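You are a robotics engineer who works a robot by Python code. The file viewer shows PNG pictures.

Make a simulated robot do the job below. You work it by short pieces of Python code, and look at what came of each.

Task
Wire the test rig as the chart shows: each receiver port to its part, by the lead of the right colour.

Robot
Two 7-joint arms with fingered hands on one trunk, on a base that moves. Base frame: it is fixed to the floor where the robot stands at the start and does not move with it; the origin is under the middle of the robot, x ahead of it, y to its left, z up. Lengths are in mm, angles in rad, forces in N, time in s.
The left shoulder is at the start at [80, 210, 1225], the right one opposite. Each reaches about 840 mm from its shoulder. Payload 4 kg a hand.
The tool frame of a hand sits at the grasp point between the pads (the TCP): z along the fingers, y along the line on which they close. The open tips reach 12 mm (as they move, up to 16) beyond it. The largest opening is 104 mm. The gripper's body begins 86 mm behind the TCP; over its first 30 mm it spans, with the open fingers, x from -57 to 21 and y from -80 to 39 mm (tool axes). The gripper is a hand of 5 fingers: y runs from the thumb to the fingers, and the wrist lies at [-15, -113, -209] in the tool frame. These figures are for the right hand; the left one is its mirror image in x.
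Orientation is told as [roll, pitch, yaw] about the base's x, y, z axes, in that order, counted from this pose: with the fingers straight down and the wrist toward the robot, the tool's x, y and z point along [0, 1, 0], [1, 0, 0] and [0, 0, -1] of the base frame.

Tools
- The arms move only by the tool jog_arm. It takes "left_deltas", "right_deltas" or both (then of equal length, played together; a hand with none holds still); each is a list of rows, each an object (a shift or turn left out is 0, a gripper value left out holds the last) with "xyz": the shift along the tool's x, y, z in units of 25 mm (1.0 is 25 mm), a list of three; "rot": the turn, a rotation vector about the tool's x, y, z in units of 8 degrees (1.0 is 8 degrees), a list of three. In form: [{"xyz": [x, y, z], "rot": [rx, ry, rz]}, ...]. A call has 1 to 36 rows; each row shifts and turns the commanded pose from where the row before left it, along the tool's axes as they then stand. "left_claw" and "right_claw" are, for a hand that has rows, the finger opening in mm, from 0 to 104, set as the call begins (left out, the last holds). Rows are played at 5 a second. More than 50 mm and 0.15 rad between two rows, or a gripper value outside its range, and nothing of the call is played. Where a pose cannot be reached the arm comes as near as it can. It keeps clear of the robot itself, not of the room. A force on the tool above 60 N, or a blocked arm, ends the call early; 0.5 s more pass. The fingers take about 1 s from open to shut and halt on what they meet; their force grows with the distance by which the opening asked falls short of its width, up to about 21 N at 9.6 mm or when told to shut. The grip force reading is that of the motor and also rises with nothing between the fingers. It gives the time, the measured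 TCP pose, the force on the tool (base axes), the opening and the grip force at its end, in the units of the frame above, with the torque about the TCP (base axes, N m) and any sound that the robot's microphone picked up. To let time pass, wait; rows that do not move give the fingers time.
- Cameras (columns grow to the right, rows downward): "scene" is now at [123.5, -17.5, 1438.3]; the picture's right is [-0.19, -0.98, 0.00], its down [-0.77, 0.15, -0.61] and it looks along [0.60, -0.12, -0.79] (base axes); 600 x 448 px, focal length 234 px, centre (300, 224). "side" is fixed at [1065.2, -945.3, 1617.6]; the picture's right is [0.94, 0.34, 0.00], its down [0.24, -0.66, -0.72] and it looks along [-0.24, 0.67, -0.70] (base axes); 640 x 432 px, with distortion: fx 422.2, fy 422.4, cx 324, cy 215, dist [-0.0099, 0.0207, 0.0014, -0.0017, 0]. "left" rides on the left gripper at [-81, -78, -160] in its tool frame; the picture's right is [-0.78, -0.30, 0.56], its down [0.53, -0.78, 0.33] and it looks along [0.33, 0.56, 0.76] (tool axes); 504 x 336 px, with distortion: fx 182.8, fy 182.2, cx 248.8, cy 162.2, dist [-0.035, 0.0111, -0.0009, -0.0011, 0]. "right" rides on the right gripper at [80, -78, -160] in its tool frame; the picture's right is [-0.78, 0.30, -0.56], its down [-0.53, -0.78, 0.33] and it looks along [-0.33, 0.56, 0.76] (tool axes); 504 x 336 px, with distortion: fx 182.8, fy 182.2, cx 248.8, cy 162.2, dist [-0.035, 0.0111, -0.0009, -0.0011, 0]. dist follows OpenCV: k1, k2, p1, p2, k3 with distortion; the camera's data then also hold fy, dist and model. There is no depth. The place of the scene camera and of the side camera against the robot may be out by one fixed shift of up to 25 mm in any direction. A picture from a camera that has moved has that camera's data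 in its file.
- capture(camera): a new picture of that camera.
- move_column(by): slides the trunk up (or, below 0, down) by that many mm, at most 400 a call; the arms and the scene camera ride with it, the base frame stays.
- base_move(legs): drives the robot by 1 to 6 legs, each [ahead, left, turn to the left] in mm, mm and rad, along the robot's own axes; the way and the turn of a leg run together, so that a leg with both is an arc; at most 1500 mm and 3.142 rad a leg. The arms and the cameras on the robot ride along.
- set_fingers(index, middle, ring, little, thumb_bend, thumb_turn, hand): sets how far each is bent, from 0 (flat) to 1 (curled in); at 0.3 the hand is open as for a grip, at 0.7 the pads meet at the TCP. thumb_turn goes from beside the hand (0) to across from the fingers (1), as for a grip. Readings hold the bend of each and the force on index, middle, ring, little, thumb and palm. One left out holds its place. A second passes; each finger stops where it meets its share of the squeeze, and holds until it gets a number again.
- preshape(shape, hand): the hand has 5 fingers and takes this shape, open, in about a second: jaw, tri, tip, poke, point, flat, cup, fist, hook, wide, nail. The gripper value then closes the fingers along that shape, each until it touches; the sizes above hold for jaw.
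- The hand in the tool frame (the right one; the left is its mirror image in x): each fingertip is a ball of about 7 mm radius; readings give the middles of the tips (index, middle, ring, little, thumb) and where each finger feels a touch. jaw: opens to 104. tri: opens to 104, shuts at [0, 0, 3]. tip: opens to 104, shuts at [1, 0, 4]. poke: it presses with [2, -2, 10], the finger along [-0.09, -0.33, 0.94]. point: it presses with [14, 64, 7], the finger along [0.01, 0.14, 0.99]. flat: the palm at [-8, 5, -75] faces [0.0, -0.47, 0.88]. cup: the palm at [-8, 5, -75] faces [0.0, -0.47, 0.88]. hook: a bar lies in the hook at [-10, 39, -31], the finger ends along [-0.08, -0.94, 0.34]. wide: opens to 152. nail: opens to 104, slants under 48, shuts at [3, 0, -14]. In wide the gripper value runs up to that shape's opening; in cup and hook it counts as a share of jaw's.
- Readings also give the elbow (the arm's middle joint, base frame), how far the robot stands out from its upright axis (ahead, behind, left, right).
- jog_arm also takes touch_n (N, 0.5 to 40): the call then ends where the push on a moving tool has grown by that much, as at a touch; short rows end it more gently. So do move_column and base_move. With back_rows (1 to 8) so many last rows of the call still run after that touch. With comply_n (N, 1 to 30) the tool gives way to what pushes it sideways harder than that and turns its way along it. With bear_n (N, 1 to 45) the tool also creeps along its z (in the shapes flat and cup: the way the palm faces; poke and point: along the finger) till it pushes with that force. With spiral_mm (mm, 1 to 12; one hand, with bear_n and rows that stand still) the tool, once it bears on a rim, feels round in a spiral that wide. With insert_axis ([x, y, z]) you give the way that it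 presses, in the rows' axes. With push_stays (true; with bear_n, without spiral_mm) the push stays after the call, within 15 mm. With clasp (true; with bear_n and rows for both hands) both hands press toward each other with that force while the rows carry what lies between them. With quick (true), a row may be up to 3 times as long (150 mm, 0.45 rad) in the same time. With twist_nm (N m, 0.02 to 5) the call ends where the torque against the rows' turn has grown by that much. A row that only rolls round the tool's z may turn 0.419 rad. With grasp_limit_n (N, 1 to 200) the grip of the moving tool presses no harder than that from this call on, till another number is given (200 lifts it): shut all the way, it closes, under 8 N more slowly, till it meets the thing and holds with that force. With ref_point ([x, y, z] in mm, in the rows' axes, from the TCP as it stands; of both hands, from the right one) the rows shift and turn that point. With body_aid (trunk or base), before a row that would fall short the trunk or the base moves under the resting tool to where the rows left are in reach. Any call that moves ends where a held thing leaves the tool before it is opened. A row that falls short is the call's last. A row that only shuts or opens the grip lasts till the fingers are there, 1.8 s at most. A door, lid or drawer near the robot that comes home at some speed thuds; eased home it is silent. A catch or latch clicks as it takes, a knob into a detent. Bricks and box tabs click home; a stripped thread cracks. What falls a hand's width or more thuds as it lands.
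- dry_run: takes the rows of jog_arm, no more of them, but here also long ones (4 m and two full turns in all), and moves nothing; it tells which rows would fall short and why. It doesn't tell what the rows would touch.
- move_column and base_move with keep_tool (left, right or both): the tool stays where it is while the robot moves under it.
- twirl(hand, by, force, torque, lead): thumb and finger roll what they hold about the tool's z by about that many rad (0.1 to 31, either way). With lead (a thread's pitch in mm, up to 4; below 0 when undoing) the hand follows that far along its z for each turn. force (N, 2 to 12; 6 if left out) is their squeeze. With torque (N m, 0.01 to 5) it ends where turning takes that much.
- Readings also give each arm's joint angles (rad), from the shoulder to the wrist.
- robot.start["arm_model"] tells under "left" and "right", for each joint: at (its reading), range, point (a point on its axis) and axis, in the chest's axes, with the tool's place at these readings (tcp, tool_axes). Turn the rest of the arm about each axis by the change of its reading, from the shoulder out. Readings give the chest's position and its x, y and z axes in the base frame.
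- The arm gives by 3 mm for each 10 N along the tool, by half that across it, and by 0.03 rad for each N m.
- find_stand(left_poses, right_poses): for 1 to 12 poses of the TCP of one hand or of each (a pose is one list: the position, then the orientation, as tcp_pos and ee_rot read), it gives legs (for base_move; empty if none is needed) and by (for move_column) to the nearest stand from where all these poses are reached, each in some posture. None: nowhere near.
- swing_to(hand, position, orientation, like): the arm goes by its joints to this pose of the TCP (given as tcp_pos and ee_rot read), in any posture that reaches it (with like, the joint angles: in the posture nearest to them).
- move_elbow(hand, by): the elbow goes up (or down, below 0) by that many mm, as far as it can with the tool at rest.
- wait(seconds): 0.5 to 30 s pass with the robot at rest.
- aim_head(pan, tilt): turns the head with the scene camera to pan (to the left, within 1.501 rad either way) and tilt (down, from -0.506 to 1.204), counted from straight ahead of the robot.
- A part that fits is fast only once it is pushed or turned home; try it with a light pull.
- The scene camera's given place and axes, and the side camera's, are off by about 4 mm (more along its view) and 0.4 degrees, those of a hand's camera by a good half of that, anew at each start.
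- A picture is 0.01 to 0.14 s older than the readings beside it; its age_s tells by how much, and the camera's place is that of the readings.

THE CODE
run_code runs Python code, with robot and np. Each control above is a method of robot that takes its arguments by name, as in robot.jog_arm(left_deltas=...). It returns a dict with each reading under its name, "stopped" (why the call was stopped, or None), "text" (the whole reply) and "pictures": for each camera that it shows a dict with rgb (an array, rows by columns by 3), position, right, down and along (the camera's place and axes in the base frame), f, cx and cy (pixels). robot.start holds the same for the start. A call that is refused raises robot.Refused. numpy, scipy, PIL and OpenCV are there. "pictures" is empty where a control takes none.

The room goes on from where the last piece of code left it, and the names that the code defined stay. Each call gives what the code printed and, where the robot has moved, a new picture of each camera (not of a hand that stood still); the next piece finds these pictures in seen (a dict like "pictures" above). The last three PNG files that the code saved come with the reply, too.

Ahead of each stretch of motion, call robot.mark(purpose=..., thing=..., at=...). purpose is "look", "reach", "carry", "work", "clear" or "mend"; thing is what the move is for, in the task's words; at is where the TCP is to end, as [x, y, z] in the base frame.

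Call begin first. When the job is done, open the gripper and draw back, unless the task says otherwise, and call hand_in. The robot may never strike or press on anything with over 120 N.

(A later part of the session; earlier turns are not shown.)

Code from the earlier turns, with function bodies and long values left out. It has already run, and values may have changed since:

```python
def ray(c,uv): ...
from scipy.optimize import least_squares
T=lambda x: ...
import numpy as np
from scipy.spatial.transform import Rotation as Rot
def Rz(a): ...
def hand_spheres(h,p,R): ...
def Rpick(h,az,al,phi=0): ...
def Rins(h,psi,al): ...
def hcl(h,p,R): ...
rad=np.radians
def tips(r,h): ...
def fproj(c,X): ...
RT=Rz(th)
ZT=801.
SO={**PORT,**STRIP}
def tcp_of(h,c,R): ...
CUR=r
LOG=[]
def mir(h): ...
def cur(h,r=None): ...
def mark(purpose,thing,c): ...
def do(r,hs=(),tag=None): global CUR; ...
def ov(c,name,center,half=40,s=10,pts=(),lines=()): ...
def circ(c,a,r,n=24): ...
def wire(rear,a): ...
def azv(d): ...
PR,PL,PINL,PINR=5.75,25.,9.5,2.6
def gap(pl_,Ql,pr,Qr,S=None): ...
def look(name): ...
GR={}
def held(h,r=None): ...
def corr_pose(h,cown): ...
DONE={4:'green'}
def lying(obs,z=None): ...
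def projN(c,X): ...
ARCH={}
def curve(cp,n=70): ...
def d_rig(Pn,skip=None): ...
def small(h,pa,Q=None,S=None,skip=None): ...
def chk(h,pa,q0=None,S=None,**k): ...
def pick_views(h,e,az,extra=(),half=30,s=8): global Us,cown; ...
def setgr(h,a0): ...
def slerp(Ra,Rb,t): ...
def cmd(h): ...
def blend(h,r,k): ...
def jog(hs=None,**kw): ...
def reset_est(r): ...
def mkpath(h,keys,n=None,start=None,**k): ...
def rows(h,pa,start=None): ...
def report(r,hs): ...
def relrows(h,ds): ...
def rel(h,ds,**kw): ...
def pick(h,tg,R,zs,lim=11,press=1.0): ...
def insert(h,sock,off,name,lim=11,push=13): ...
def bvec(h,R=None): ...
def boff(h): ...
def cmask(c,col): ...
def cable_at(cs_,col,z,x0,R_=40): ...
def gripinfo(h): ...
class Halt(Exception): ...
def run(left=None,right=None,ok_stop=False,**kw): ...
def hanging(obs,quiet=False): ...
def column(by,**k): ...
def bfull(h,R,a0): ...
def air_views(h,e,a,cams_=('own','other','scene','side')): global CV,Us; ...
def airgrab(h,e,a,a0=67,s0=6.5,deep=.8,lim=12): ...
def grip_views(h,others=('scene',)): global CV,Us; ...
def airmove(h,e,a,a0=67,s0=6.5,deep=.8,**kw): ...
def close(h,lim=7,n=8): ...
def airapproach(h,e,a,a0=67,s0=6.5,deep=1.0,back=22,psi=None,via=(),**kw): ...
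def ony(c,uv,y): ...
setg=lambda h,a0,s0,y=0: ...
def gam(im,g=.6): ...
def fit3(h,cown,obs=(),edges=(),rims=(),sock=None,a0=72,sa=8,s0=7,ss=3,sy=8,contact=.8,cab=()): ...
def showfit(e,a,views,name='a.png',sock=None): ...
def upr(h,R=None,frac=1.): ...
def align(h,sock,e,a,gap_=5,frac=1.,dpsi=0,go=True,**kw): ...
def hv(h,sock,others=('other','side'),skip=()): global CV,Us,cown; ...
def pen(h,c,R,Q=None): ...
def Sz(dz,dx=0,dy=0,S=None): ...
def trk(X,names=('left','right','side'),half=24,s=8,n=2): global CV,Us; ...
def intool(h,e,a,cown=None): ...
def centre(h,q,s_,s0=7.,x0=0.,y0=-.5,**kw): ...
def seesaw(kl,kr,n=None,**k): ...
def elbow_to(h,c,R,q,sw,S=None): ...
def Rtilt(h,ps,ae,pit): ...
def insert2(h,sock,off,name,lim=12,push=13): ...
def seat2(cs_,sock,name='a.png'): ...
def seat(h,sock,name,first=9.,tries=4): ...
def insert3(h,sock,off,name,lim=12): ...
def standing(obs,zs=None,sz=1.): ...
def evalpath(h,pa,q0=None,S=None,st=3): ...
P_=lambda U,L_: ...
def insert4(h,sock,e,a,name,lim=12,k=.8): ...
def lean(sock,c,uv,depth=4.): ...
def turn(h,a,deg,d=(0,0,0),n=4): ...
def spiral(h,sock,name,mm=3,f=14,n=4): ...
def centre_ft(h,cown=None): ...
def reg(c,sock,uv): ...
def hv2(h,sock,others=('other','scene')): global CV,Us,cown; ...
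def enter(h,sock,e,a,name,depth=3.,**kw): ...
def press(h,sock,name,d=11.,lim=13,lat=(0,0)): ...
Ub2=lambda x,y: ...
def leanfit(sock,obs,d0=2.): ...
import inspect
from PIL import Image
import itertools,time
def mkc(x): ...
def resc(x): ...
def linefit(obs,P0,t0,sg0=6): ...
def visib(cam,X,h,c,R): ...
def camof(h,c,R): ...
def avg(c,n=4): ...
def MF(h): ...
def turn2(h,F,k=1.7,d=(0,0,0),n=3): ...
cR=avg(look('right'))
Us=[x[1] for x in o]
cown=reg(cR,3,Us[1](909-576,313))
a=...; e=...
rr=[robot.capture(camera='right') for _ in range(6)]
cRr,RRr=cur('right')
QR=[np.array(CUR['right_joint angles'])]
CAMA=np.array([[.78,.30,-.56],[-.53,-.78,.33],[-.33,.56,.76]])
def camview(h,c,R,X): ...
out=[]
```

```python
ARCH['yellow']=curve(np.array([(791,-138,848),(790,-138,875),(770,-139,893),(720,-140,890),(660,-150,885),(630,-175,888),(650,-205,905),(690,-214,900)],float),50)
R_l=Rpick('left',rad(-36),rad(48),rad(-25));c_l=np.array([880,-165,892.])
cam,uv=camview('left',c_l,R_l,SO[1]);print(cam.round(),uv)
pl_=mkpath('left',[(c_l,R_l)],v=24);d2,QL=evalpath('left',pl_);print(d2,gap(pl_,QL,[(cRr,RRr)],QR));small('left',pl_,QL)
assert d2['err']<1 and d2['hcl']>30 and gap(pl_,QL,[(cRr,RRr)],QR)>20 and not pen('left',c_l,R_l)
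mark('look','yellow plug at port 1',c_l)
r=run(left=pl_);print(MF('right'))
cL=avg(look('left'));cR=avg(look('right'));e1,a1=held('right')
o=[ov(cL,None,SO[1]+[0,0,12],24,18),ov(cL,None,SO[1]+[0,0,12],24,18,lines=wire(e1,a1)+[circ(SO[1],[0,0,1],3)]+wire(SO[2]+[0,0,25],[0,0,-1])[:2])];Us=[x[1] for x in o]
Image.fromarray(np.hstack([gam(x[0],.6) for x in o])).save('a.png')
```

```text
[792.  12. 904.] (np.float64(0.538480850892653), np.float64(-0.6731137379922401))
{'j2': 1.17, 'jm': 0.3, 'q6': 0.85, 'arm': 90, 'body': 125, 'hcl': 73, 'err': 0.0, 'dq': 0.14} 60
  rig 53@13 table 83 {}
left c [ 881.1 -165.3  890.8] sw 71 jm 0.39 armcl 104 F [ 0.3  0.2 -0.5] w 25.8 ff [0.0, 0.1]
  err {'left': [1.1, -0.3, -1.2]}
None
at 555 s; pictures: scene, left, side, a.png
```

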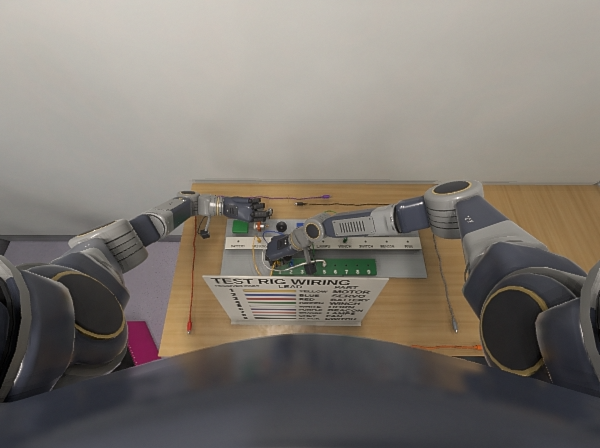

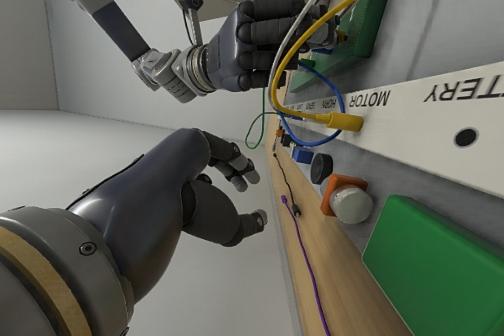

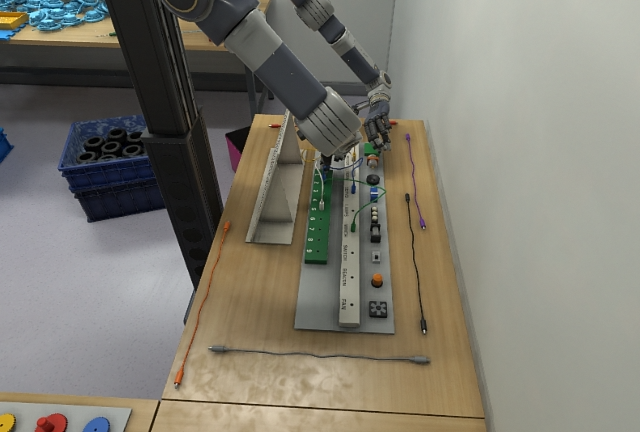

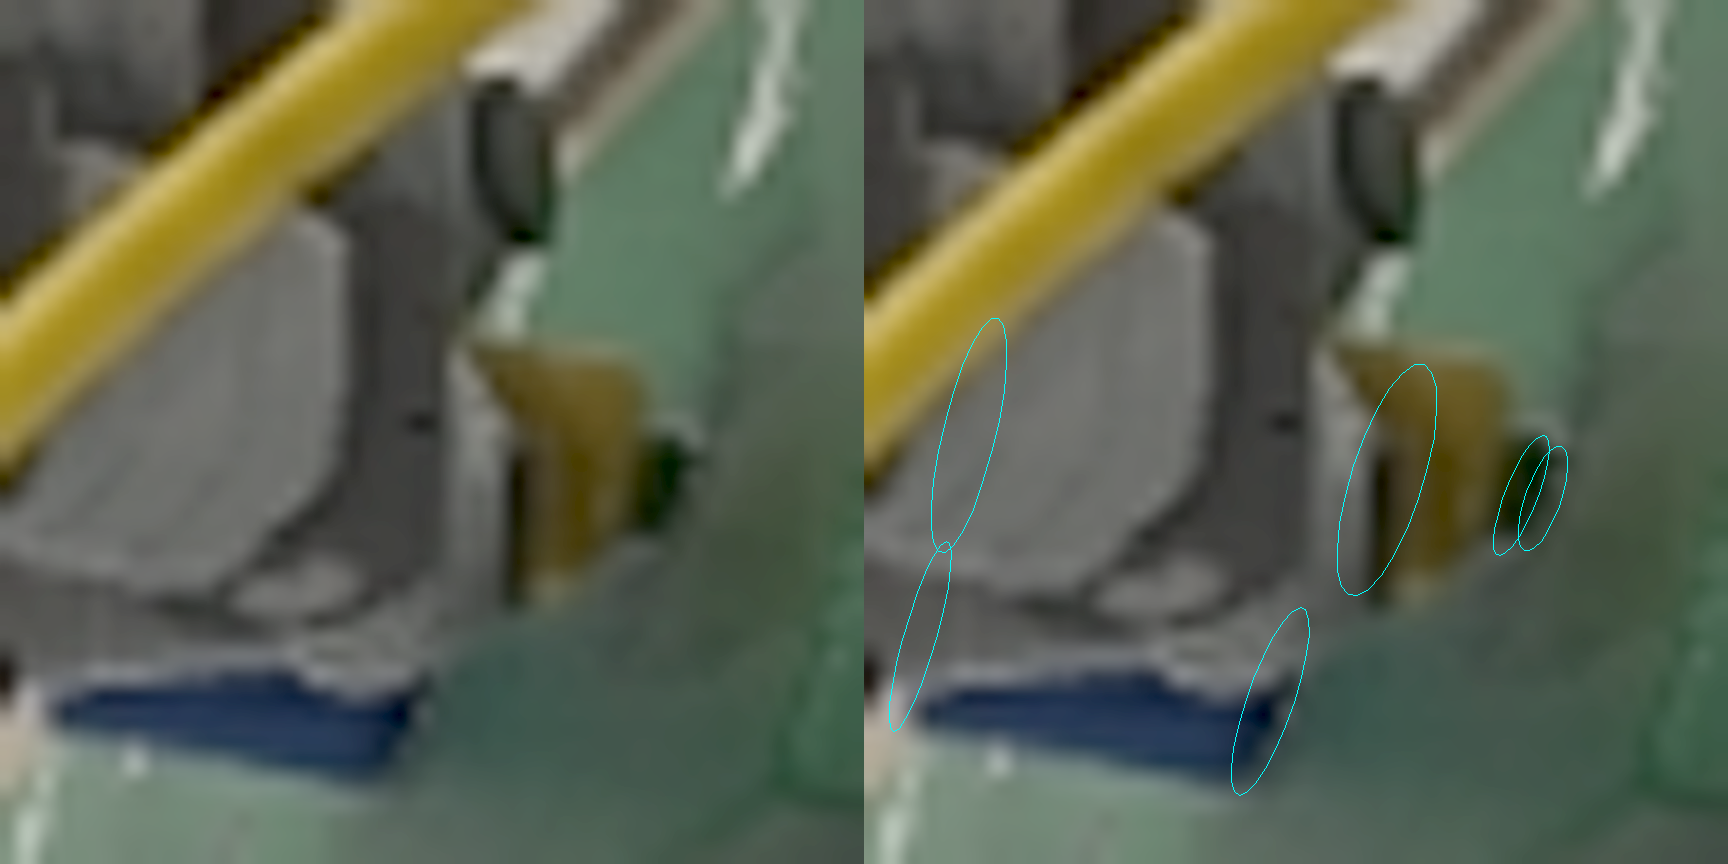

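```python
UL=Us[0]
o=[ov(cR,None,e1+a1*15,18,16),ov(cR,None,SO[3],18,16,pts=[SO[3]])];Us=[x[1] for x in o]
Image.fromarray(np.hstack([gam(x[0],.55) for x in o])).save('a.png');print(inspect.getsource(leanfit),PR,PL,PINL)
```

```text
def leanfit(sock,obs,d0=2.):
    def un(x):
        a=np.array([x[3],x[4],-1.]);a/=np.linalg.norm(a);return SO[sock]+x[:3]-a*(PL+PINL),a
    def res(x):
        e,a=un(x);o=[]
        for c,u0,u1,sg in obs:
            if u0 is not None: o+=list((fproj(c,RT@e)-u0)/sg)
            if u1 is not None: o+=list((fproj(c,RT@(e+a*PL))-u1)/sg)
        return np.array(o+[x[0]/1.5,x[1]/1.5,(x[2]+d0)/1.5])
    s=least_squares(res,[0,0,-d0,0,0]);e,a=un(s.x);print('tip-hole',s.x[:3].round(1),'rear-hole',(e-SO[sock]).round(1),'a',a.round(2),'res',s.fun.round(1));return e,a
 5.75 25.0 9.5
at 555 s; pictures: a.png
```

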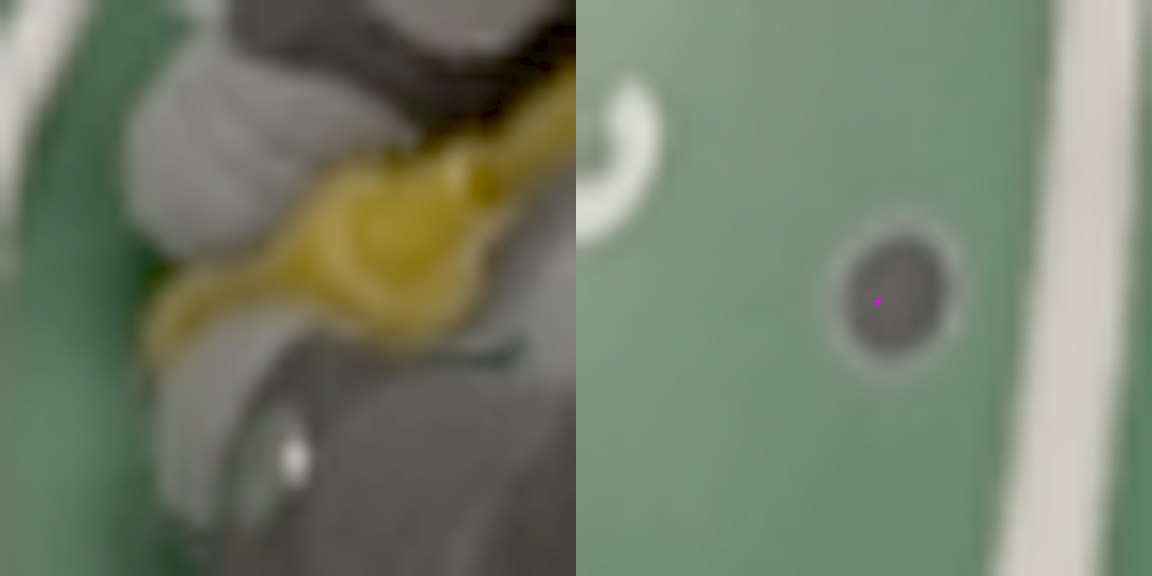

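```python
def holefit(h,cown,sock,obs=(),rims=(),edges=(),contact=1.,sx=.6,d0=4.,sd=2.,sc=.6):
    cc,R=corr_pose(h,cown);p=tcp_of(h,cc,R);tc=[p+R@np.array(t) for t in CUR[h+'_touch'] if t is not None]
    def un(x,c=None):
        a=np.array([x[3],x[4],-1.]);a/=np.linalg.norm(a);e=SO[sock]+x[:3]-a*(PL+PINL)
        return (e+x[5:8] if c is cown else e),a
    def res(x):
        o=[]
        for c,uv,s_,sg in obs: e,a=un(x,c);o+=list((fproj(c,RT@(e+a*s_))-uv)/sg)
        for c,uv,s_,sg in rims:
            e,a=un(x,c);cr=projN(c,np.array(circ(e+a*s_,a,PR,120)));d=np.linalg.norm(cr-uv,axis=1);j=d.argmin();t=cr[(j+1)%len(cr)]-cr[j-1];t/=np.linalg.norm(t)+1e-9;w=uv-cr[j];o.append((w[0]*t[1]-w[1]*t[0])/sg)
        for c,uv,sg in edges:
            e,a=un(x,c);o_,v=ray(c,uv);o_,v=T(o_),T(v);n=np.cross(v,a);n/=np.linalg.norm(n);o.append((abs((e-o_)@n)-PR)/(np.linalg.norm(e-o_)/c['f'])/sg)
        e,a=un(x,cown)
        for t in tc: w=t-e;o.append((np.linalg.norm(w-a*(w@a))-PR+.4)/contact)
        return np.r_[o,x[:2]/sx,(x[2]+d0)/sd,x[5:8]/sc]
    s=least_squares(res,[0,0,-d0,0,0,0,0,0],diff_step=None,x_scale=[1,1,1,.03,.03,1,1,1]);e,a=un(s.x);e2=un(s.x,cown)[0]
    GR[h]=(R.T@(e2-cc),R.T@a);at=R.T@a
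    print('tip-hole',s.x[:3].round(1),'rear-hole',(e-SO[sock]).round(1),'lean %.1f'%np.degrees(np.hypot(*a[:2])),'camoff',s.x[5:].round(1),'s %.1f'%(a@(cc-e2)),'alpha %.0f ay %.0f'%(np.degrees(np.arctan2(at[2],-at[0]*mir(h)[0])),np.degrees(np.arcsin(at[1]))),'sd',np.sqrt(np.diag(np.linalg.inv(s.jac.T@s.jac)))[:5].round(2),'\n res',s.fun.round(1));return e,a
cown=reg(cR,3,Us[1](895-576,295));cLr=reg(cL,1,UL(664,482))
A_=lambda *p:np.array(Us[0](*p));B_=lambda *p:np.array(UL(*p))
e,a=holefit('right',cown,1,obs=[(cown,A_(400,247),0,.3)],rims=[(cown,A_(*p),PL,.35) for p in[(146,350),(160,305),(195,275)]]+[(cLr,B_(*p),PL,.5) for p in[(642,400),(634,470),(606,548),(570,592)]],edges=[(cLr,B_(520,349),.5),(cLr,B_(600,356),.5)])
showfit(e,a,((cown,18,20),(cLr,24,15)),sock=1);print(centre_ft('right',cown)-SO[1])
```

```text
reg shift [-0.7 -0.6 -0.2]
reg shift [ 0.6 -0.3  0.1]
tip-hole [-0.1  0.1 -5.1] rear-hole [ 2.5  1.4 29.3] lean 4.8 camoff [-0.6  0.2  0.4] s 10.1 alpha 85 ay -3 sd [0.37 0.48 0.3  0.02 0.02] 
 res [-0.4  0.   0.  -0.3  0.6 -0.2  0.2  0.5  0.4 -0.2 -0.1  1.9 -0.8  0.9 -0.1  0.2 -0.5 -1.   0.3  0.7]
[ 0.13  0.41 19.64]
at 555 s; pictures: a.png
```

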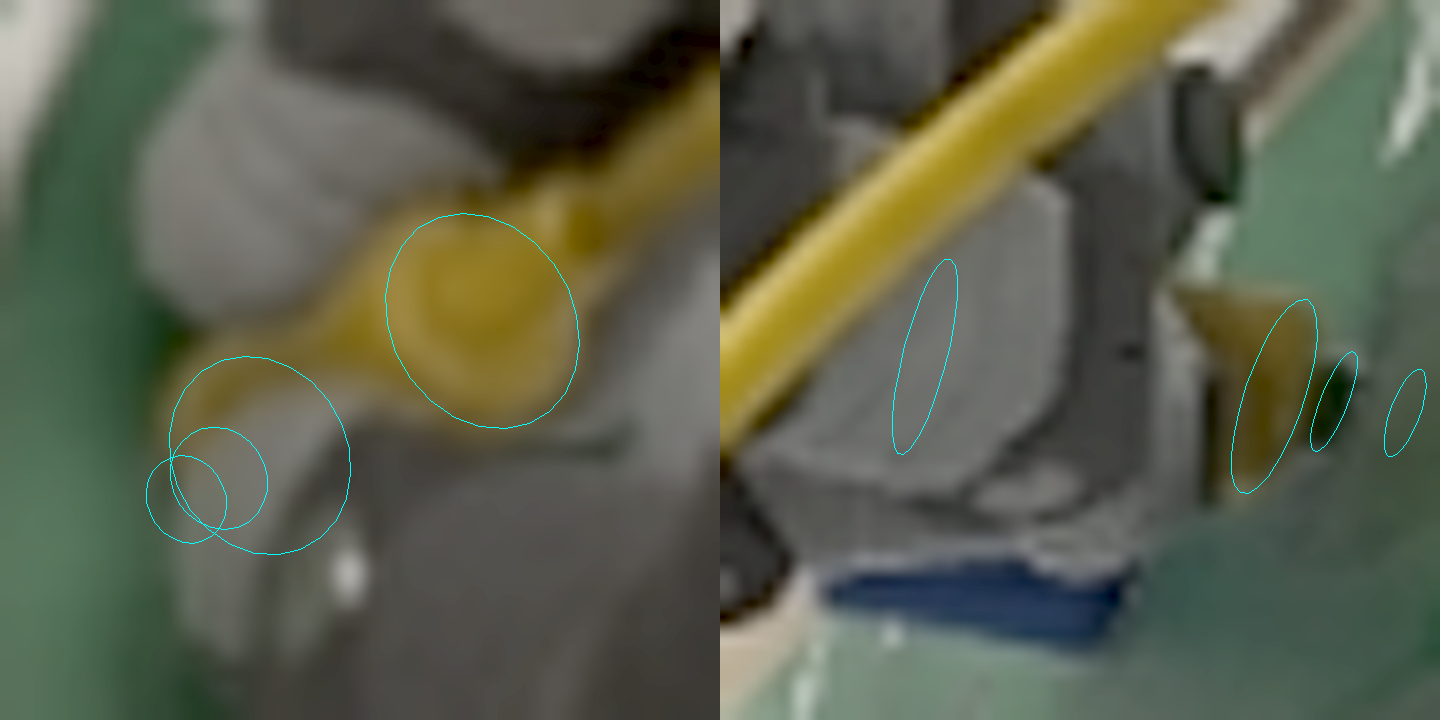

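```python
def right_up(h,sock,e,a,name,push=6.,dpsi=0,extra=(0,0),lim=10,n=5,lift=0.):
    cc,R=cmd(h);cm=cur(h)[0];w=np.cross(a,[0,0,-1.]);s=np.linalg.norm(w);rv=w/s*np.arcsin(s)
    rel_=R@(GR[h][0]+GR[h][1]*(PL+PINL));pa=[]
    for j in range(1,n+1):
        dR=Rz(rad(dpsi)*j/n)@Rot.from_rotvec(rv*j/n).as_matrix();pa.append((cc+rel_-dR@rel_+np.r_[extra,lift]*j/n,dR@R))
    m=int(np.ceil(push));c2,R2=pa[-1];pa+=[(c2-[0,0,push*j/m],R2) for j in range(1,m+1)];pa+=pa[-1:]*3
    hc=hcl(h,tcp_of(h,*pa[-1]),R2);print('move',(c2-cc).round(1),'hcl',int(hc));assert hc>-8
    mark('work',name+' lead into %s'%(('port %d'%sock) if isinstance(sock,int) else sock),SO[sock]+[0,0,16])
    r=jog(hs=(),**{h+'_deltas':rows(h,pa)},grasp_limit_n=lim);ok='snap' in r['text']
    print('SNAP' if ok else 'no snap','MF',MF(h),'z %.1f'%(cur(h)[0][2]-SO[sock][2]),r[h+'_finger forces'],r['stopped'] or '')
    if ok: DONE[sock]=name
    return ok
ok=right_up('right',1,e,a,'yellow',push=6,dpsi=6,extra=(-.2,-.5),lim=10,lift=.5)
cL=avg(look('left'));cR=avg(look('right'));e1,a1=held('right')
o=[ov(cL,None,SO[1]+[0,0,12],24,15),ov(cR,None,e1+a1*15,18,20),ov(cR,None,SO[3],12,20,pts=[SO[3]])];Us=[x[1] for x in o]
im=np.zeros((720,1920,3),np.uint8);im[:,:1440]=np.hstack([gam(x[0],.6) for x in o[:2]]);im[:480,1440:]=o[2][0];Image.fromarray(im).save('a.png')
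```

```text
move [-1.6 -1.6  0.2] hcl 0
NOTE ['heard: snap']
SNAP MF [1.89 0.01 8.29] z 17.6 [5.0, 8.9, 0.0, 0.0, 10.1, 0.0]
at 558 s; pictures: scene, right, side, a.png
```

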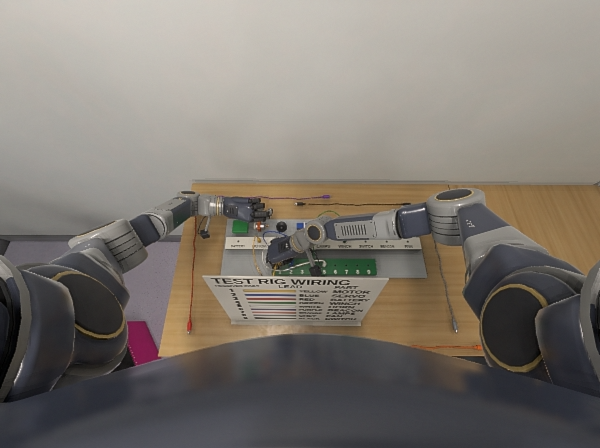

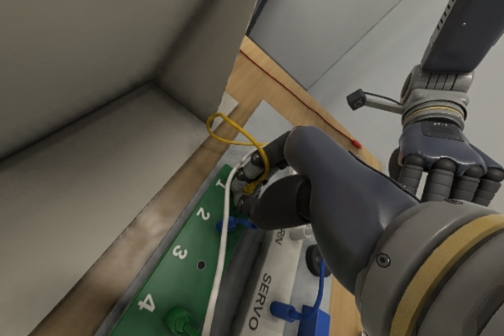

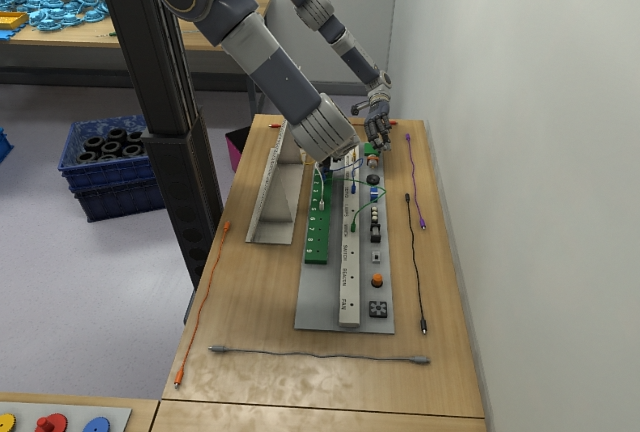

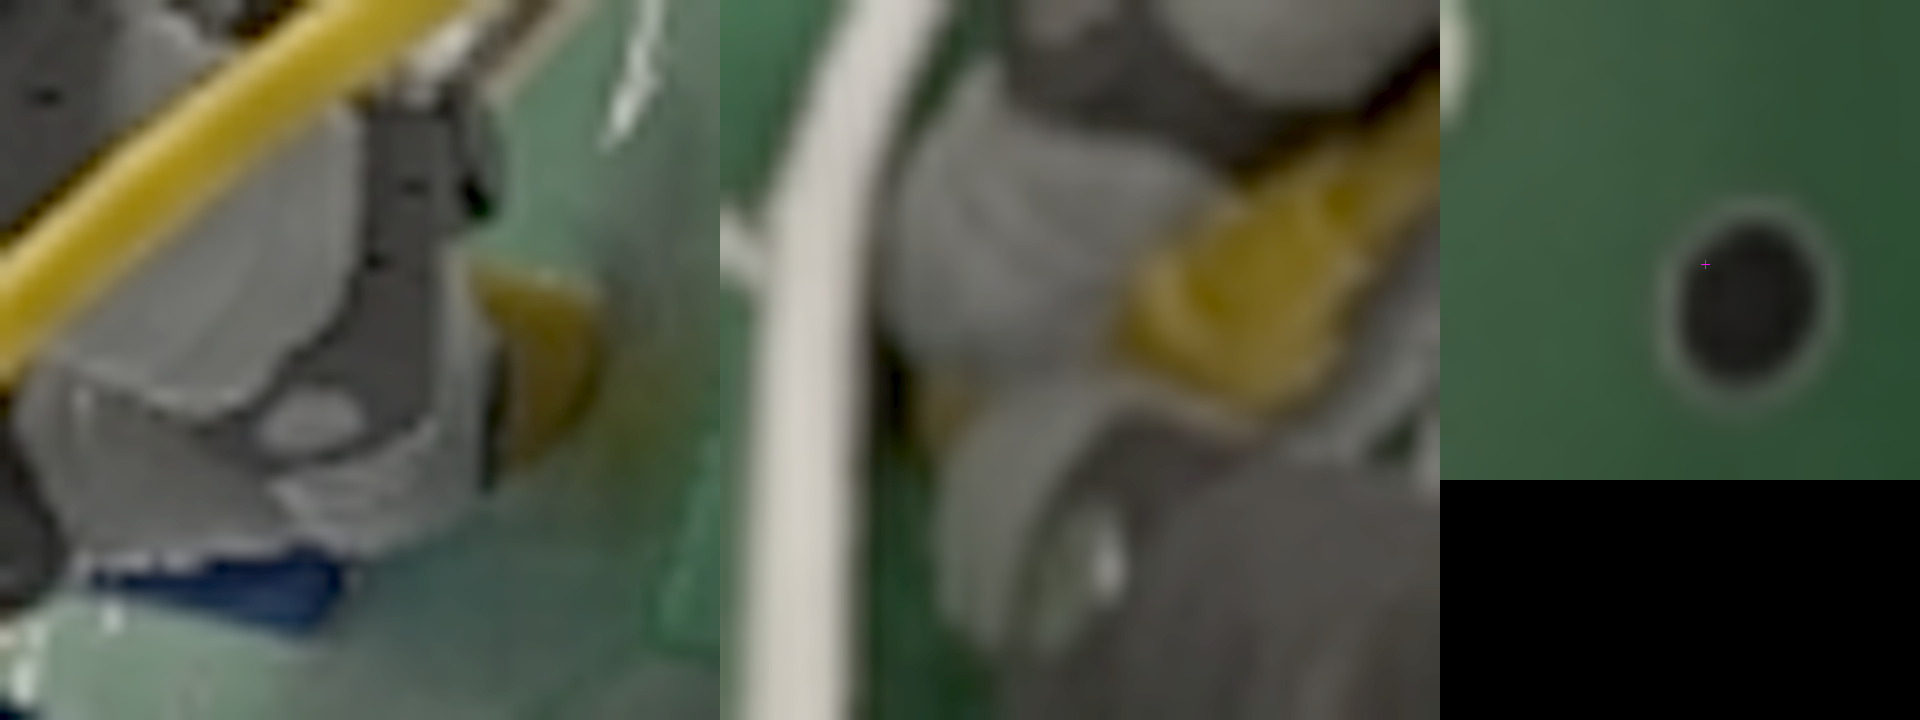

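```python
cc,R=cmd('right');b=bvec('right');print(b)
cw=np.array([775,-195,955.]);Rw=Rins('right',rad(75),rad(74))
paR=mkpath('right',[(cc-b*7+[0,0,14],R),(cc-b*20+[0,0,55],R),(cc-b*32+[0,3,88],slerp(R,Rw,.3)),(cw,Rw)],v=18);d1,Q1=evalpath('right',paR);print(d1,len(paR));small('right',paR,Q1)
Rp=Rpick('left',rad(5),rad(48),rad(-4));ch=np.array([923,117.5,830.])
paL=mkpath('left',[([905,0,905],slerp(cmd('left')[1],Rp,.7)),(ch+[0,-4,22],Rp),(ch,Rp)],v=28);d2,QL=evalpath('left',paL);print(d2,len(paL),QL[-1].round(2));small('left',paL,QL);print(gap(paL,QL,paR,Q1))
for az,Np in itertools.product([-30,-50,-70,-90],[(745,-45),(800,20),(860,20)]):
    Fp=np.r_[Np,1228]+72*azv(az);Rf=Rpick('left',rad(az),rad(48),0)
    pb=mkpath('left',[(ch+[0,0,40],Rp),([900,85,1060],slerp(Rp,Rf,.45)),(Fp*[1,1,0]*.6+np.array([880,60,0])*.4+[0,0,1215],slerp(Rp,Rf,.9)),(Fp,Rf)],start=paL[-1]);d3,Q3=evalpath('left',pb,QL[-1]);print(az,Np,d3,Q3[-1].round(2))
```

```text
[-0.99 -0.14  0.  ]
{'j2': 1.13, 'jm': 0.42, 'q6': 0.38, 'arm': 68, 'body': 111, 'hcl': 2, 'err': 0.0, 'dq': 0.13} 11
  rig 3@0 table 47 {'blue': '-9@0', 'white': '0@0', 'yellow': '16@0'}
{'j2': 0.82, 'jm': -0.01, 'q6': 0.93, 'arm': 110, 'body': 128, 'hcl': 118, 'err': 0.0, 'dq': 0.23} 14 [ 0.89  0.72 -1.6   0.03 -0.37  1.21 -0.24]
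  rig 55@0 table 30 {}
70
-30 (745, -45) {'j2': 1.63, 'jm': 0.15, 'q6': 0.9, 'arm': 134, 'body': 142, 'hcl': 118, 'err': 0.0, 'dq': 0.26} [ 1.63  1.63 -1.8   2.03 -0.59  0.9   0.65]
-30 (800, 20) {'j2': 1.6, 'jm': 0.16, 'q6': 0.93, 'arm': 134, 'body': 142, 'hcl': 118, 'err': 0.0, 'dq': 0.26} [ 1.53  1.6  -1.76  1.71 -0.53  1.11  0.56]
-30 (860, 20) {'j2': 1.58, 'jm': 0.16, 'q6': 0.92, 'arm': 134, 'body': 142, 'hcl': 113, 'err': 0.0, 'dq': 0.26} [ 1.33  1.58 -1.74  1.5  -0.52  1.14  0.57]
-50 (745, -45) {'j2': 1.6, 'jm': 0.15, 'q6': 0.96, 'arm': 134, 'body': 142, 'hcl': 118, 'err': 0.0, 'dq': 0.25} [ 1.46  1.6  -1.77  1.9  -0.57  1.19  0.5 ]
-50 (800, 20) {'j2': 1.58, 'jm': 0.15, 'q6': 0.96, 'arm': 134, 'body': 142, 'hcl': 118, 'err': 0.0, 'dq': 0.25} [ 1.37  1.58 -1.74  1.56 -0.53  1.41  0.39]
-50 (860, 20) {'j2': 1.57, 'jm': 0.15, 'q6': 0.96, 'arm': 107, 'body': 142, 'hcl': 112, 'err': 0.0, 'dq': 0.25} [ 1.18  1.57 -1.73  1.32 -0.52  1.46  0.39]
-70 (745, -45) {'j2': 1.59, 'jm': 0.16, 'q6': 0.97, 'arm': 134, 'body': 142, 'hcl': 118, 'err': 0.0, 'dq': 0.26} [ 1.29  1.59 -1.75  1.78 -0.57  1.44  0.36]
-70 (800, 20) {'j2': 1.59, 'jm': 0.16, 'q6': 0.97, 'arm': 125, 'body': 142, 'hcl': 118, 'err': 0.0, 'dq': 0.26} [ 1.21  1.59 -1.75  1.45 -0.56  1.66  0.23]
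-70 (860, 20) {'j2': 1.57, 'jm': 0.15, 'q6': 0.97, 'arm': 65, 'body': 142, 'hcl': 80, 'err': 0.0, 'dq': 0.25} [ 1.02  1.57 -1.74  1.18 -0.55  1.73  0.2 ]
-90 (745, -45) {'j2': 1.6, 'jm': 0.14, 'q6': 0.98, 'arm': 111, 'body': 142, 'hcl': 118, 'err': 0.0, 'dq': 0.24} [ 1.13  1.6  -1.76  1.71 -0.59  1.65  0.21]
-90 (800, 20) {'j2': 1.6, 'jm': 0.11, 'q6': 0.98, 'arm': 84, 'body': 142, 'hcl': 105, 'err': 0.0, 'dq': 0.24} [ 1.07  1.6  -1.77  1.38 -0.61  1.87  0.05]
-90 (860, 20) {'j2': 1.59, 'jm': 0.04, 'q6': 0.98, 'arm': 33, 'body': 142, 'hcl': 56, 'err': 0.0, 'dq': 0.24} [ 0.88  1.59 -1.77  1.09 -0.61  1.97 -0.  ]
at 558 s; pictures: none, as the robot has not moved
```

```python
DZ=55
cw=np.array([775,-195,990.])
paR=mkpath('right',[(cc-b*7+[0,0,14],R),(cc-b*20+[0,0,55],R),(cc-b*32+[0,3,95],slerp(R,Rw,.3)),(cw,Rw)],v=18);d1,Q1=evalpath('right',paR);print(d1,len(paR))
paL=mkpath('left',[([905,0,905],slerp(cmd('left')[1],Rp,.7)),(ch+[0,0,DZ],Rp)],v=28);d2,QL=evalpath('left',paL);print(d2,len(paL),QL[-1].round(2))
d3,Q3=evalpath('left',mkpath('left',[(ch-[0,0,24],Rp)],start=(ch,Rp)),QL[-1],Sz(-DZ));print(d3,Q3[-1].round(2))
assert d2['err']<1 and d3['err']<1 and Q3[-1][3]>.25
mark('clear','yellow lead at port 1',cw)
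r=rel('right',[[0,0,.8]]*3+[[0,0,0]],hs=(),right_claw=20);gripinfo('right')
assert max(r['right_finger forces'])<2
do(robot.preshape(shape='tip',hand='left'),[])
cc,R=cmd('right');paR=mkpath('right',[(cc-b*7+[0,0,14],R),(cc-b*20+[0,0,55],R),(cc-b*32+[0,3,95],slerp(R,Rw,.3)),(cw,Rw)],n=len(paL))
mark('reach','red lead',ch)
r=run(left=paL,right=paR,left_claw=30)
column(-DZ)
cS=look('scene');cD=look('side');cL=look('left');cR=look('right')
eR=np.array([916,117,806.8])
o=[ov(c_,None,eR+[12,0,6],hf,s,lines=wire(eR,azv(5)),pts=T(tips(CUR,'left'))[[0,4]]) for c_,hf,s in((cL,32,10),(cD,16,20),(cS,16,20))];Us=[x[1] for x in o]
Image.fromarray(np.hstack([x[0] for x in o])).save('a.png')
seat2([cR,cD],1,'b.png')
```

```text
{'j2': 1.23, 'jm': 0.42, 'q6': 0.38, 'arm': 68, 'body': 111, 'hcl': 2, 'err': 0.0, 'dq': 0.13} 12
{'j2': 0.82, 'jm': 0.43, 'q6': 0.92, 'arm': 110, 'body': 128, 'hcl': 118, 'err': 0.0, 'dq': 0.15} 13 [ 1.3   0.81 -1.82  0.62 -0.53  0.97 -0.01]
{'j2': 0.8, 'jm': 0.41, 'q6': 0.98, 'arm': 109, 'body': 156, 'hcl': 118, 'err': 0.0, 'dq': 0.1} [ 1.19  0.77 -1.75  0.44 -0.49  1.03 -0.1 ]
  tips [[9.2, 17.0, 3.3], [-9.1, 16.8, 4.5], [0.0, -19.3, 2.9]] touch [None, None, None, None, [4.2, -31.7, -8.5]] [0.0, 0.0, 0.0, 0.0, 1.0, 0.0]
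left c [922.2 117.2 885.3] sw 45 jm 0.54 armcl 180 F [ 0.2 -0.2 -0.4] w 27.7 ff [0.0, 0.0]
right c [ 775.7 -196.   990.2] sw 115 jm 0.48 armcl 155 F [0.3 0.  0.8] w 19.4 ff [0.1, 0.0]
  err {'left': [-0.8, -0.3, 0.3], 'right': [0.7, -1.0, 0.2]}
left c [922.8 118.  830.8] sw 46 jm 0.54 armcl 131 F [ 0.   0.  -1.2] w 27.7 ff [0.0, 0.0]
right c [ 774.1 -194.   934.7] sw 116 jm 0.46 armcl 130 F [-0.5  0.4 -0.1] w 19.4 ff [0.0, 0.0]
trunk [ 436.1 -282.7 1372.4]
right holes 2 shift [-1.   1.5 -0.9] [-0.3 -0.1 -3.1] rms 0.03
side holes 8 shift [-0.5  1.1 -0.7] [ 0.3 -0.5 -0.1] rms 0.07
at 566 s; pictures: scene, right, left, side, a.png, b.png
```

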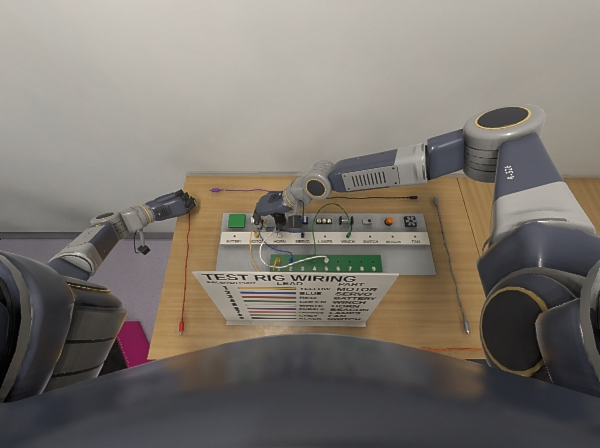

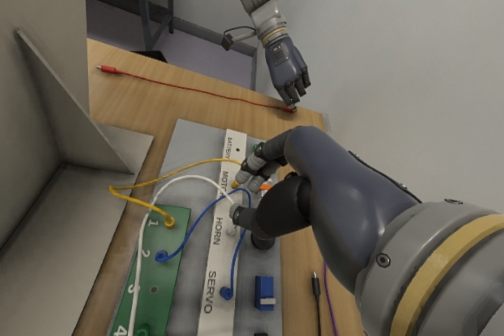

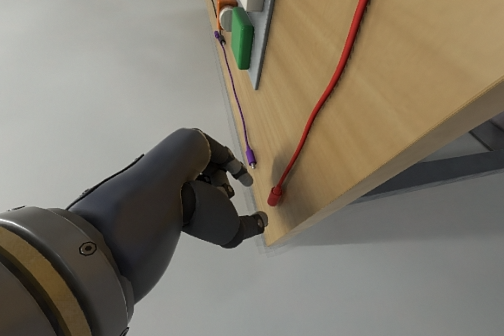

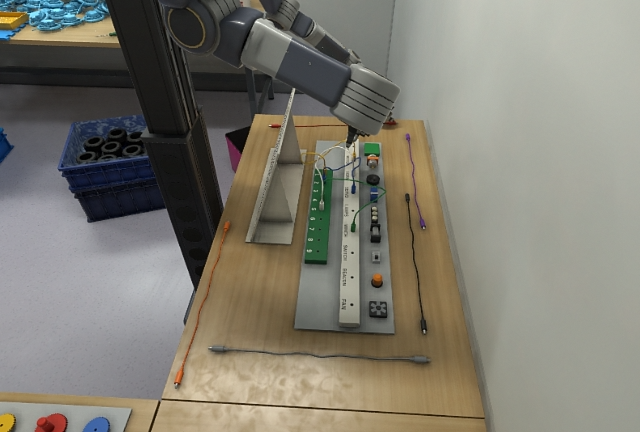

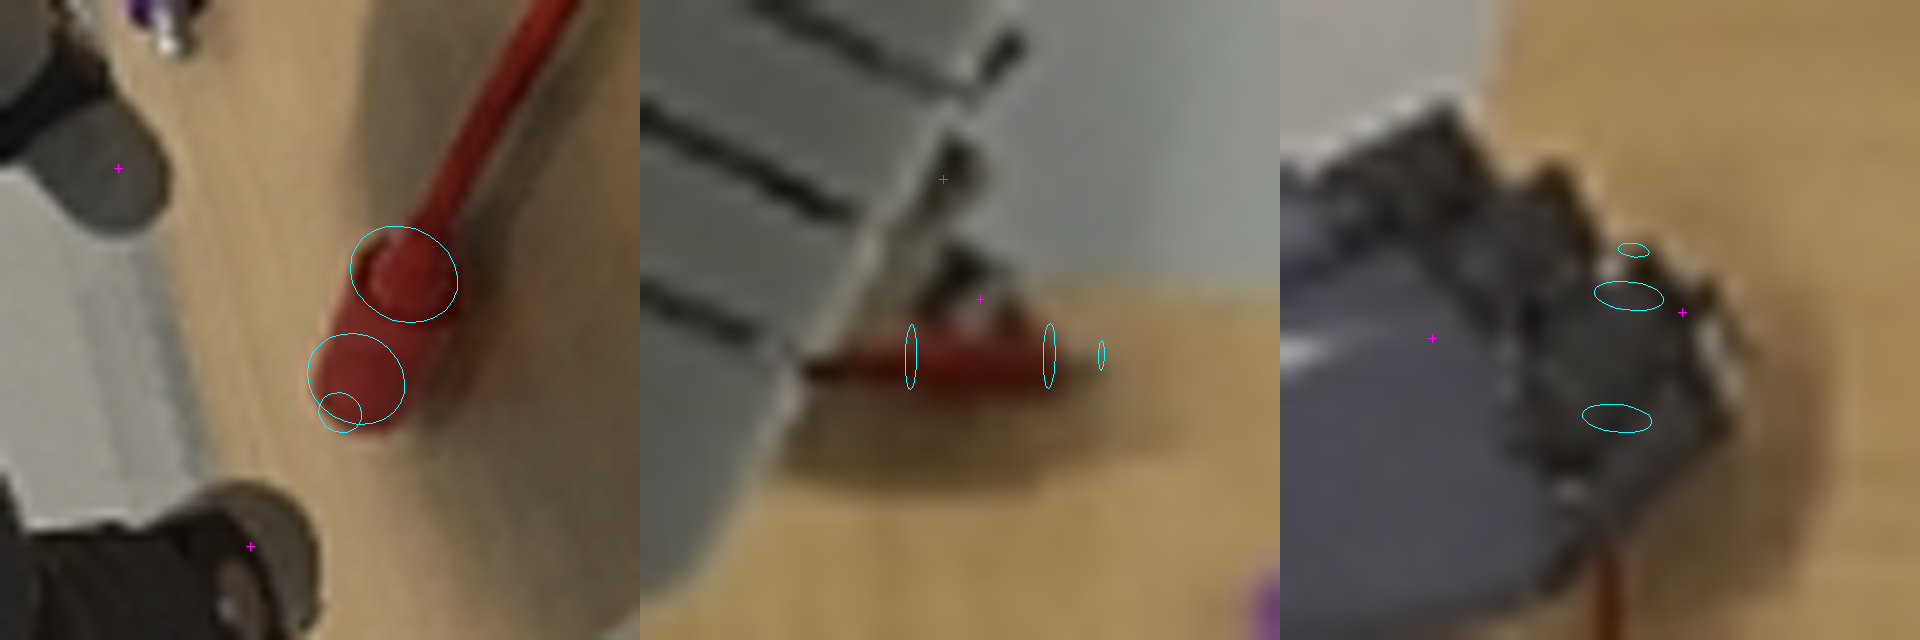

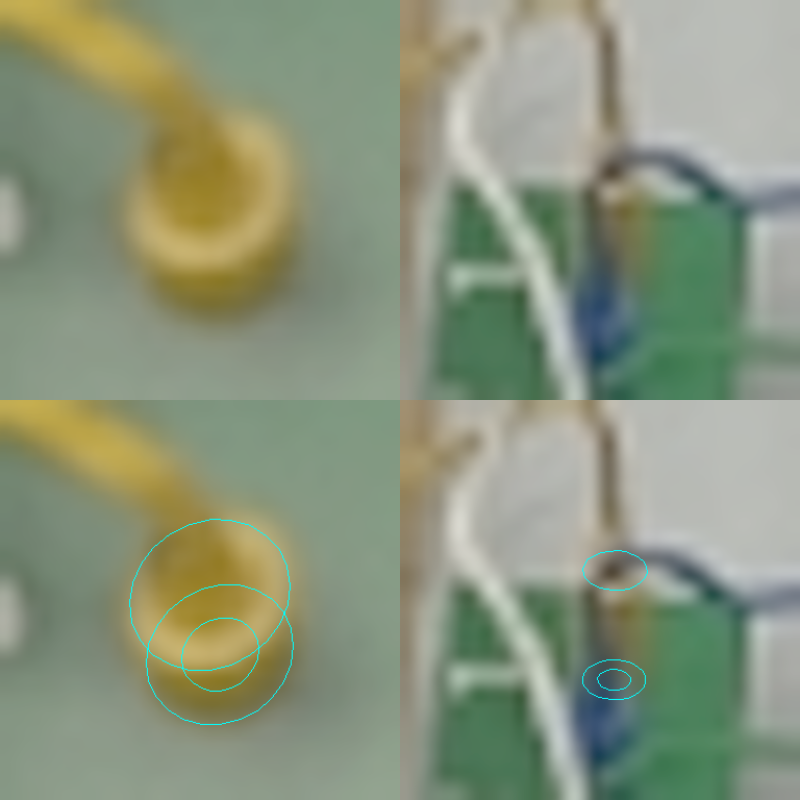

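```python
e,az=lying([(cL,Us[0](408,279),Us[0](362,388)),(cD,Us[1](274,366),Us[1](420,366))],z=806.8)
Rp=Rpick('left',rad(az),rad(48),rad(-4));tg=e+azv(az)*8.5
print(tg,cur('left')[0])
```

```text
rear [917.3 117.2 806.2] az 6.5 res [-0.3 -0.  -0.4 -0.2  0.4 -0.8 -0.7 -1.2 -1.3]
[925.73 118.17 806.17] [922.79 118.04 830.79]
at 566 s; pictures: none, as the robot has not moved
```

```python
mark('reach','red lead',[tg[0],tg[1],809])
r=pick('left',tg,Rp,ZT,lim=9);setgr('left',48)
cL=look('left');e1,a1=held('left')
Image.fromarray(gam(ov(cL,None,e1+a1*10,32,10,lines=wire(e1,a1))[0])).save('a.png')
```

```text
NOTE ['stopped in row 13 (left hand): touch']
touch True dz 7.9 dxy [-1.   0.2] [0.0, 0.0, 0.0, 0.0, 2.2, 0.1]
left c [924.1 119.  807.8] sw 44 jm 0.47 armcl 108 F [0.4 0.8 2.3] w 6.7 ff [5.1, 5.6]
  tips [[-1.4, 8.8, 4.4], [7.8, -2.3, -58.1], [1.4, -14.0, 3.4]] touch [[-2.2, 3.9, 5.5], None, None, None, [0.5, -9.3, 4.7]] [5.1, 0.0, 0.0, 0.0, 5.6, 0.0]
  tip z [6.16 7.27]
at 572 s; pictures: scene, left, side, a.png
```

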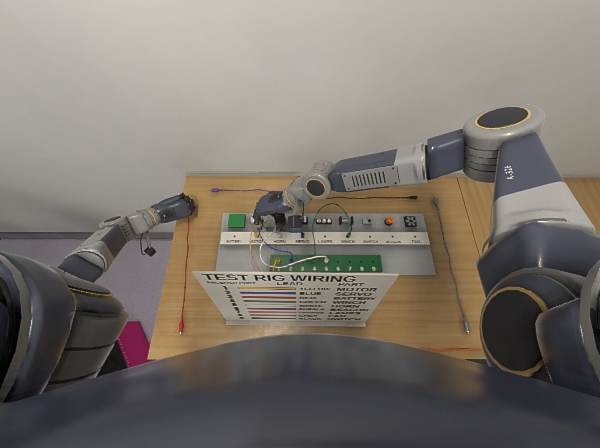

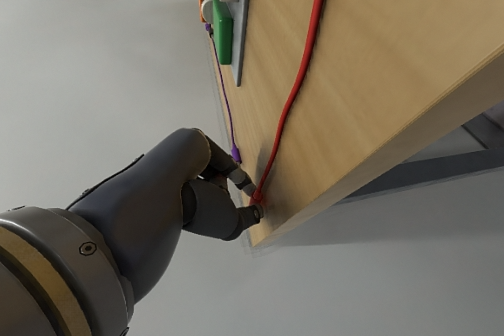

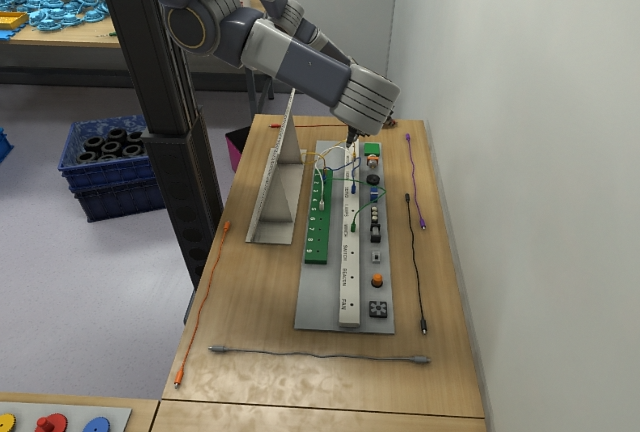

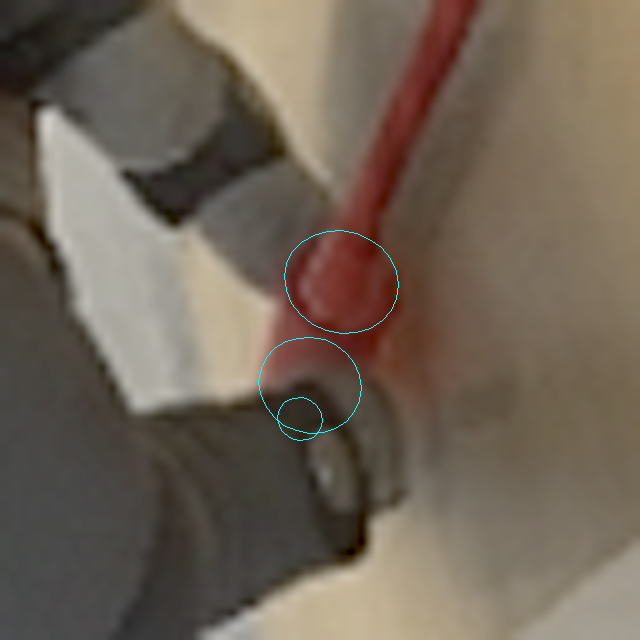

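```python
azF=-50;Rf=Rpick('left',rad(azF),rad(48),0);Fp=np.r_[745,-45,1222]+72*azv(azF)
mark('carry','red lead',Fp)
column(DZ)
cc,R=cmd('left')
pb=mkpath('left',[([885,95,1010],slerp(R,Rf,.25)),([835,50,1170],slerp(R,Rf,.7)),([805,-30,1226],slerp(R,Rf,.95)),(Fp,Rf)],v=26,ramp=4);d3,Q3=evalpath('left',pb);g=gap(pb,Q3,[cur('right')],[np.array(CUR['right_joint angles'])]);print(d3,len(pb),g)
assert g>20 and d3['err']<1 and d3['j2']<1.8
r=run(left=pb);gripinfo('left')
trk(np.array([745,-45,840.]),names=('right','scene','side'),half=50,s=6,n=2)
```

```text
left c [924.7 118.5 861.6] sw 43 jm 0.47 armcl 156 F [-0.1 -0.5 -0.5] w 6.6 ff [4.1, 4.1]
right c [ 775.6 -194.8  990.3] sw 116 jm 0.47 armcl 152 F [-0.4  0.3  0. ] w 19.4 ff [0.0, 0.0]
trunk [ 436.2 -282.9 1425.7]
{'j2': 1.6, 'jm': 0.26, 'q6': 0.94, 'arm': 160, 'body': 157, 'hcl': 117, 'err': 0.0, 'dq': 0.12} 24 137
left c [ 823.9   29.4 1193.4] sw 86 jm 0.27 armcl 227 F [-0.1  0.  -0.1] w 0.2 ff [0.1, 0.1]
NOTE ['heard: thud', 'stopped in row 18 (left hand): the held thing left the tool']
  err {'left': [32.6, 129.5, -28.6]}
Traceback (most recent call last):
  File "code280", line 8, in <module>
    r=run(left=pb);gripinfo('left')
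  File "code86", line 6, in run
    if (r['stopped'] or 'out of reach' in r['text']) and not ok_stop: raise Halt(r['stopped'])
                                                                      ^^^^^^^^^^^^^^^^^^^^^^^^
Halt: stopped in row 18 (left hand): the held thing left the tool; the commanded pose is now the measured one
at 578 s; pictures: scene, right, left, side
```

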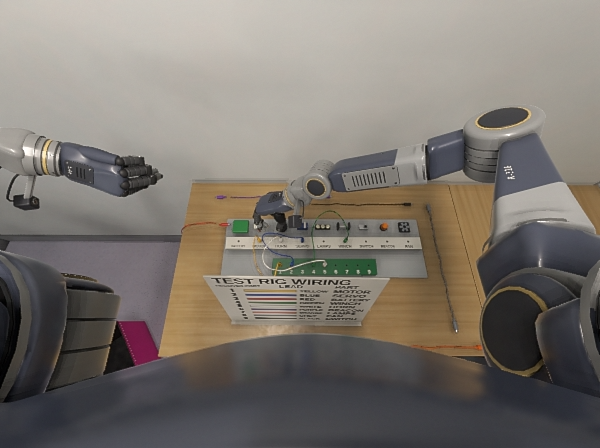

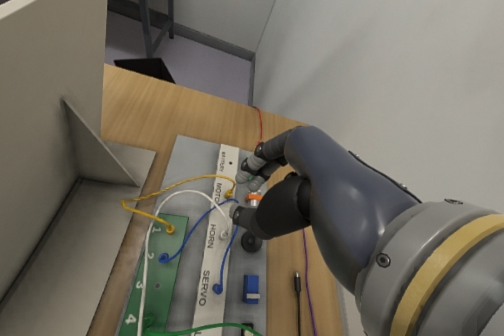

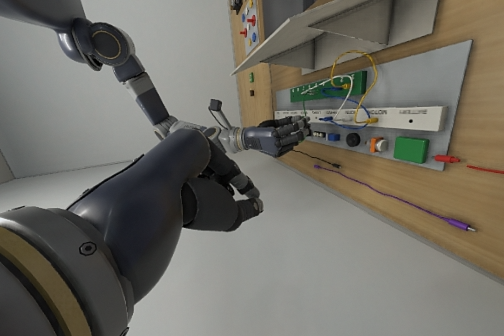

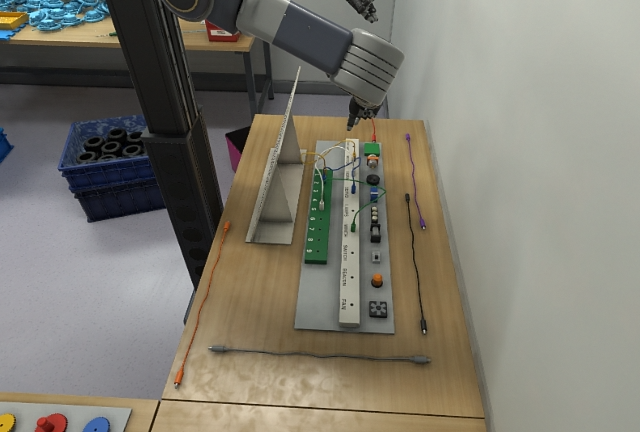

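```python
cS=avg(look('scene'));cD=avg(look('side'));cL=avg(look('left'));cR=avg(look('right'))
X=np.array([850,60,805.])
o=[ov(cS,None,X,50,9),ov(cD,None,X,50,9),ov(cL,None,X,50,9),ov(cR,None,X,50,9)];Us=[x[1] for x in o]
Image.fromarray(np.vstack([np.hstack([o[0][0],o[1][0]]),np.hstack([o[2][0],o[3][0]])])).save('a.png')
print(CUR['text'][:300])
for l in LOG[-4:]: print(l[2].get('left_fingertips'),l[2].get('left_touch'),l[2].get('left_finger forces'),l[2].get('left_finger_force'))
```

```text
clock: 577.5
left_tcp_pos: [778.4, 266.3, 1196.1]
left_ee_rot: [0.845, -0.006, -1.937]
left_ft_force: [-0.1, 0.0, -0.1]
left_torque: [-0.01, -0.01, -0.02]
left_grip_width: 0.2
left_finger_force: 0.1
left_shape: tip
left_bend: [0.69, 0.93, 0.95, 0.96, 0.69, 1.0]
left_finger forces: [0.1, 0.0, 0.0, 0.
[[-1.0, 22.1, 3.5], [8.9, -4.1, -47.2], [26.4, -7.4, -56.0], [36.0, -8.0, -62.6], [1.0, -23.6, 2.6]] [None, None, None, None, [-2.7, -26.2, 11.9]] [0.0, 0.0, 0.0, 0.0, 2.2, 0.1] 0.0
[[-1.4, 8.8, 4.4], [7.8, -2.3, -58.1], [24.6, -4.9, -65.0], [37.5, -6.5, -70.0], [1.4, -14.0, 3.4]] [[-2.2, 3.9, 5.5], None, None, None, [0.5, -9.3, 4.7]] [5.1, 0.0, 0.0, 0.0, 5.6, 0.0] 6.1
[[-1.4, 8.8, 4.4], [8.5, -1.7, -56.1], [25.4, -4.2, -62.8], [36.2, -7.0, -68.4], [1.4, -14.0, 3.4]] [[-2.0, 4.5, 5.4], None, None, None, [-1.4, -8.2, 4.5]] [4.1, 0.0, 0.1, 0.0, 4.1, 0.0] 4.1
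[[-2.1, 3.5, 3.0], [8.7, -2.6, -46.8], [25.4, -6.1, -54.3], [35.7, -8.6, -62.2], [0.5, -8.7, 2.8]] None [0.1, 0.0, 0.0, 0.0, 0.1, 0.0] 0.1
at 579 s; pictures: a.png
```

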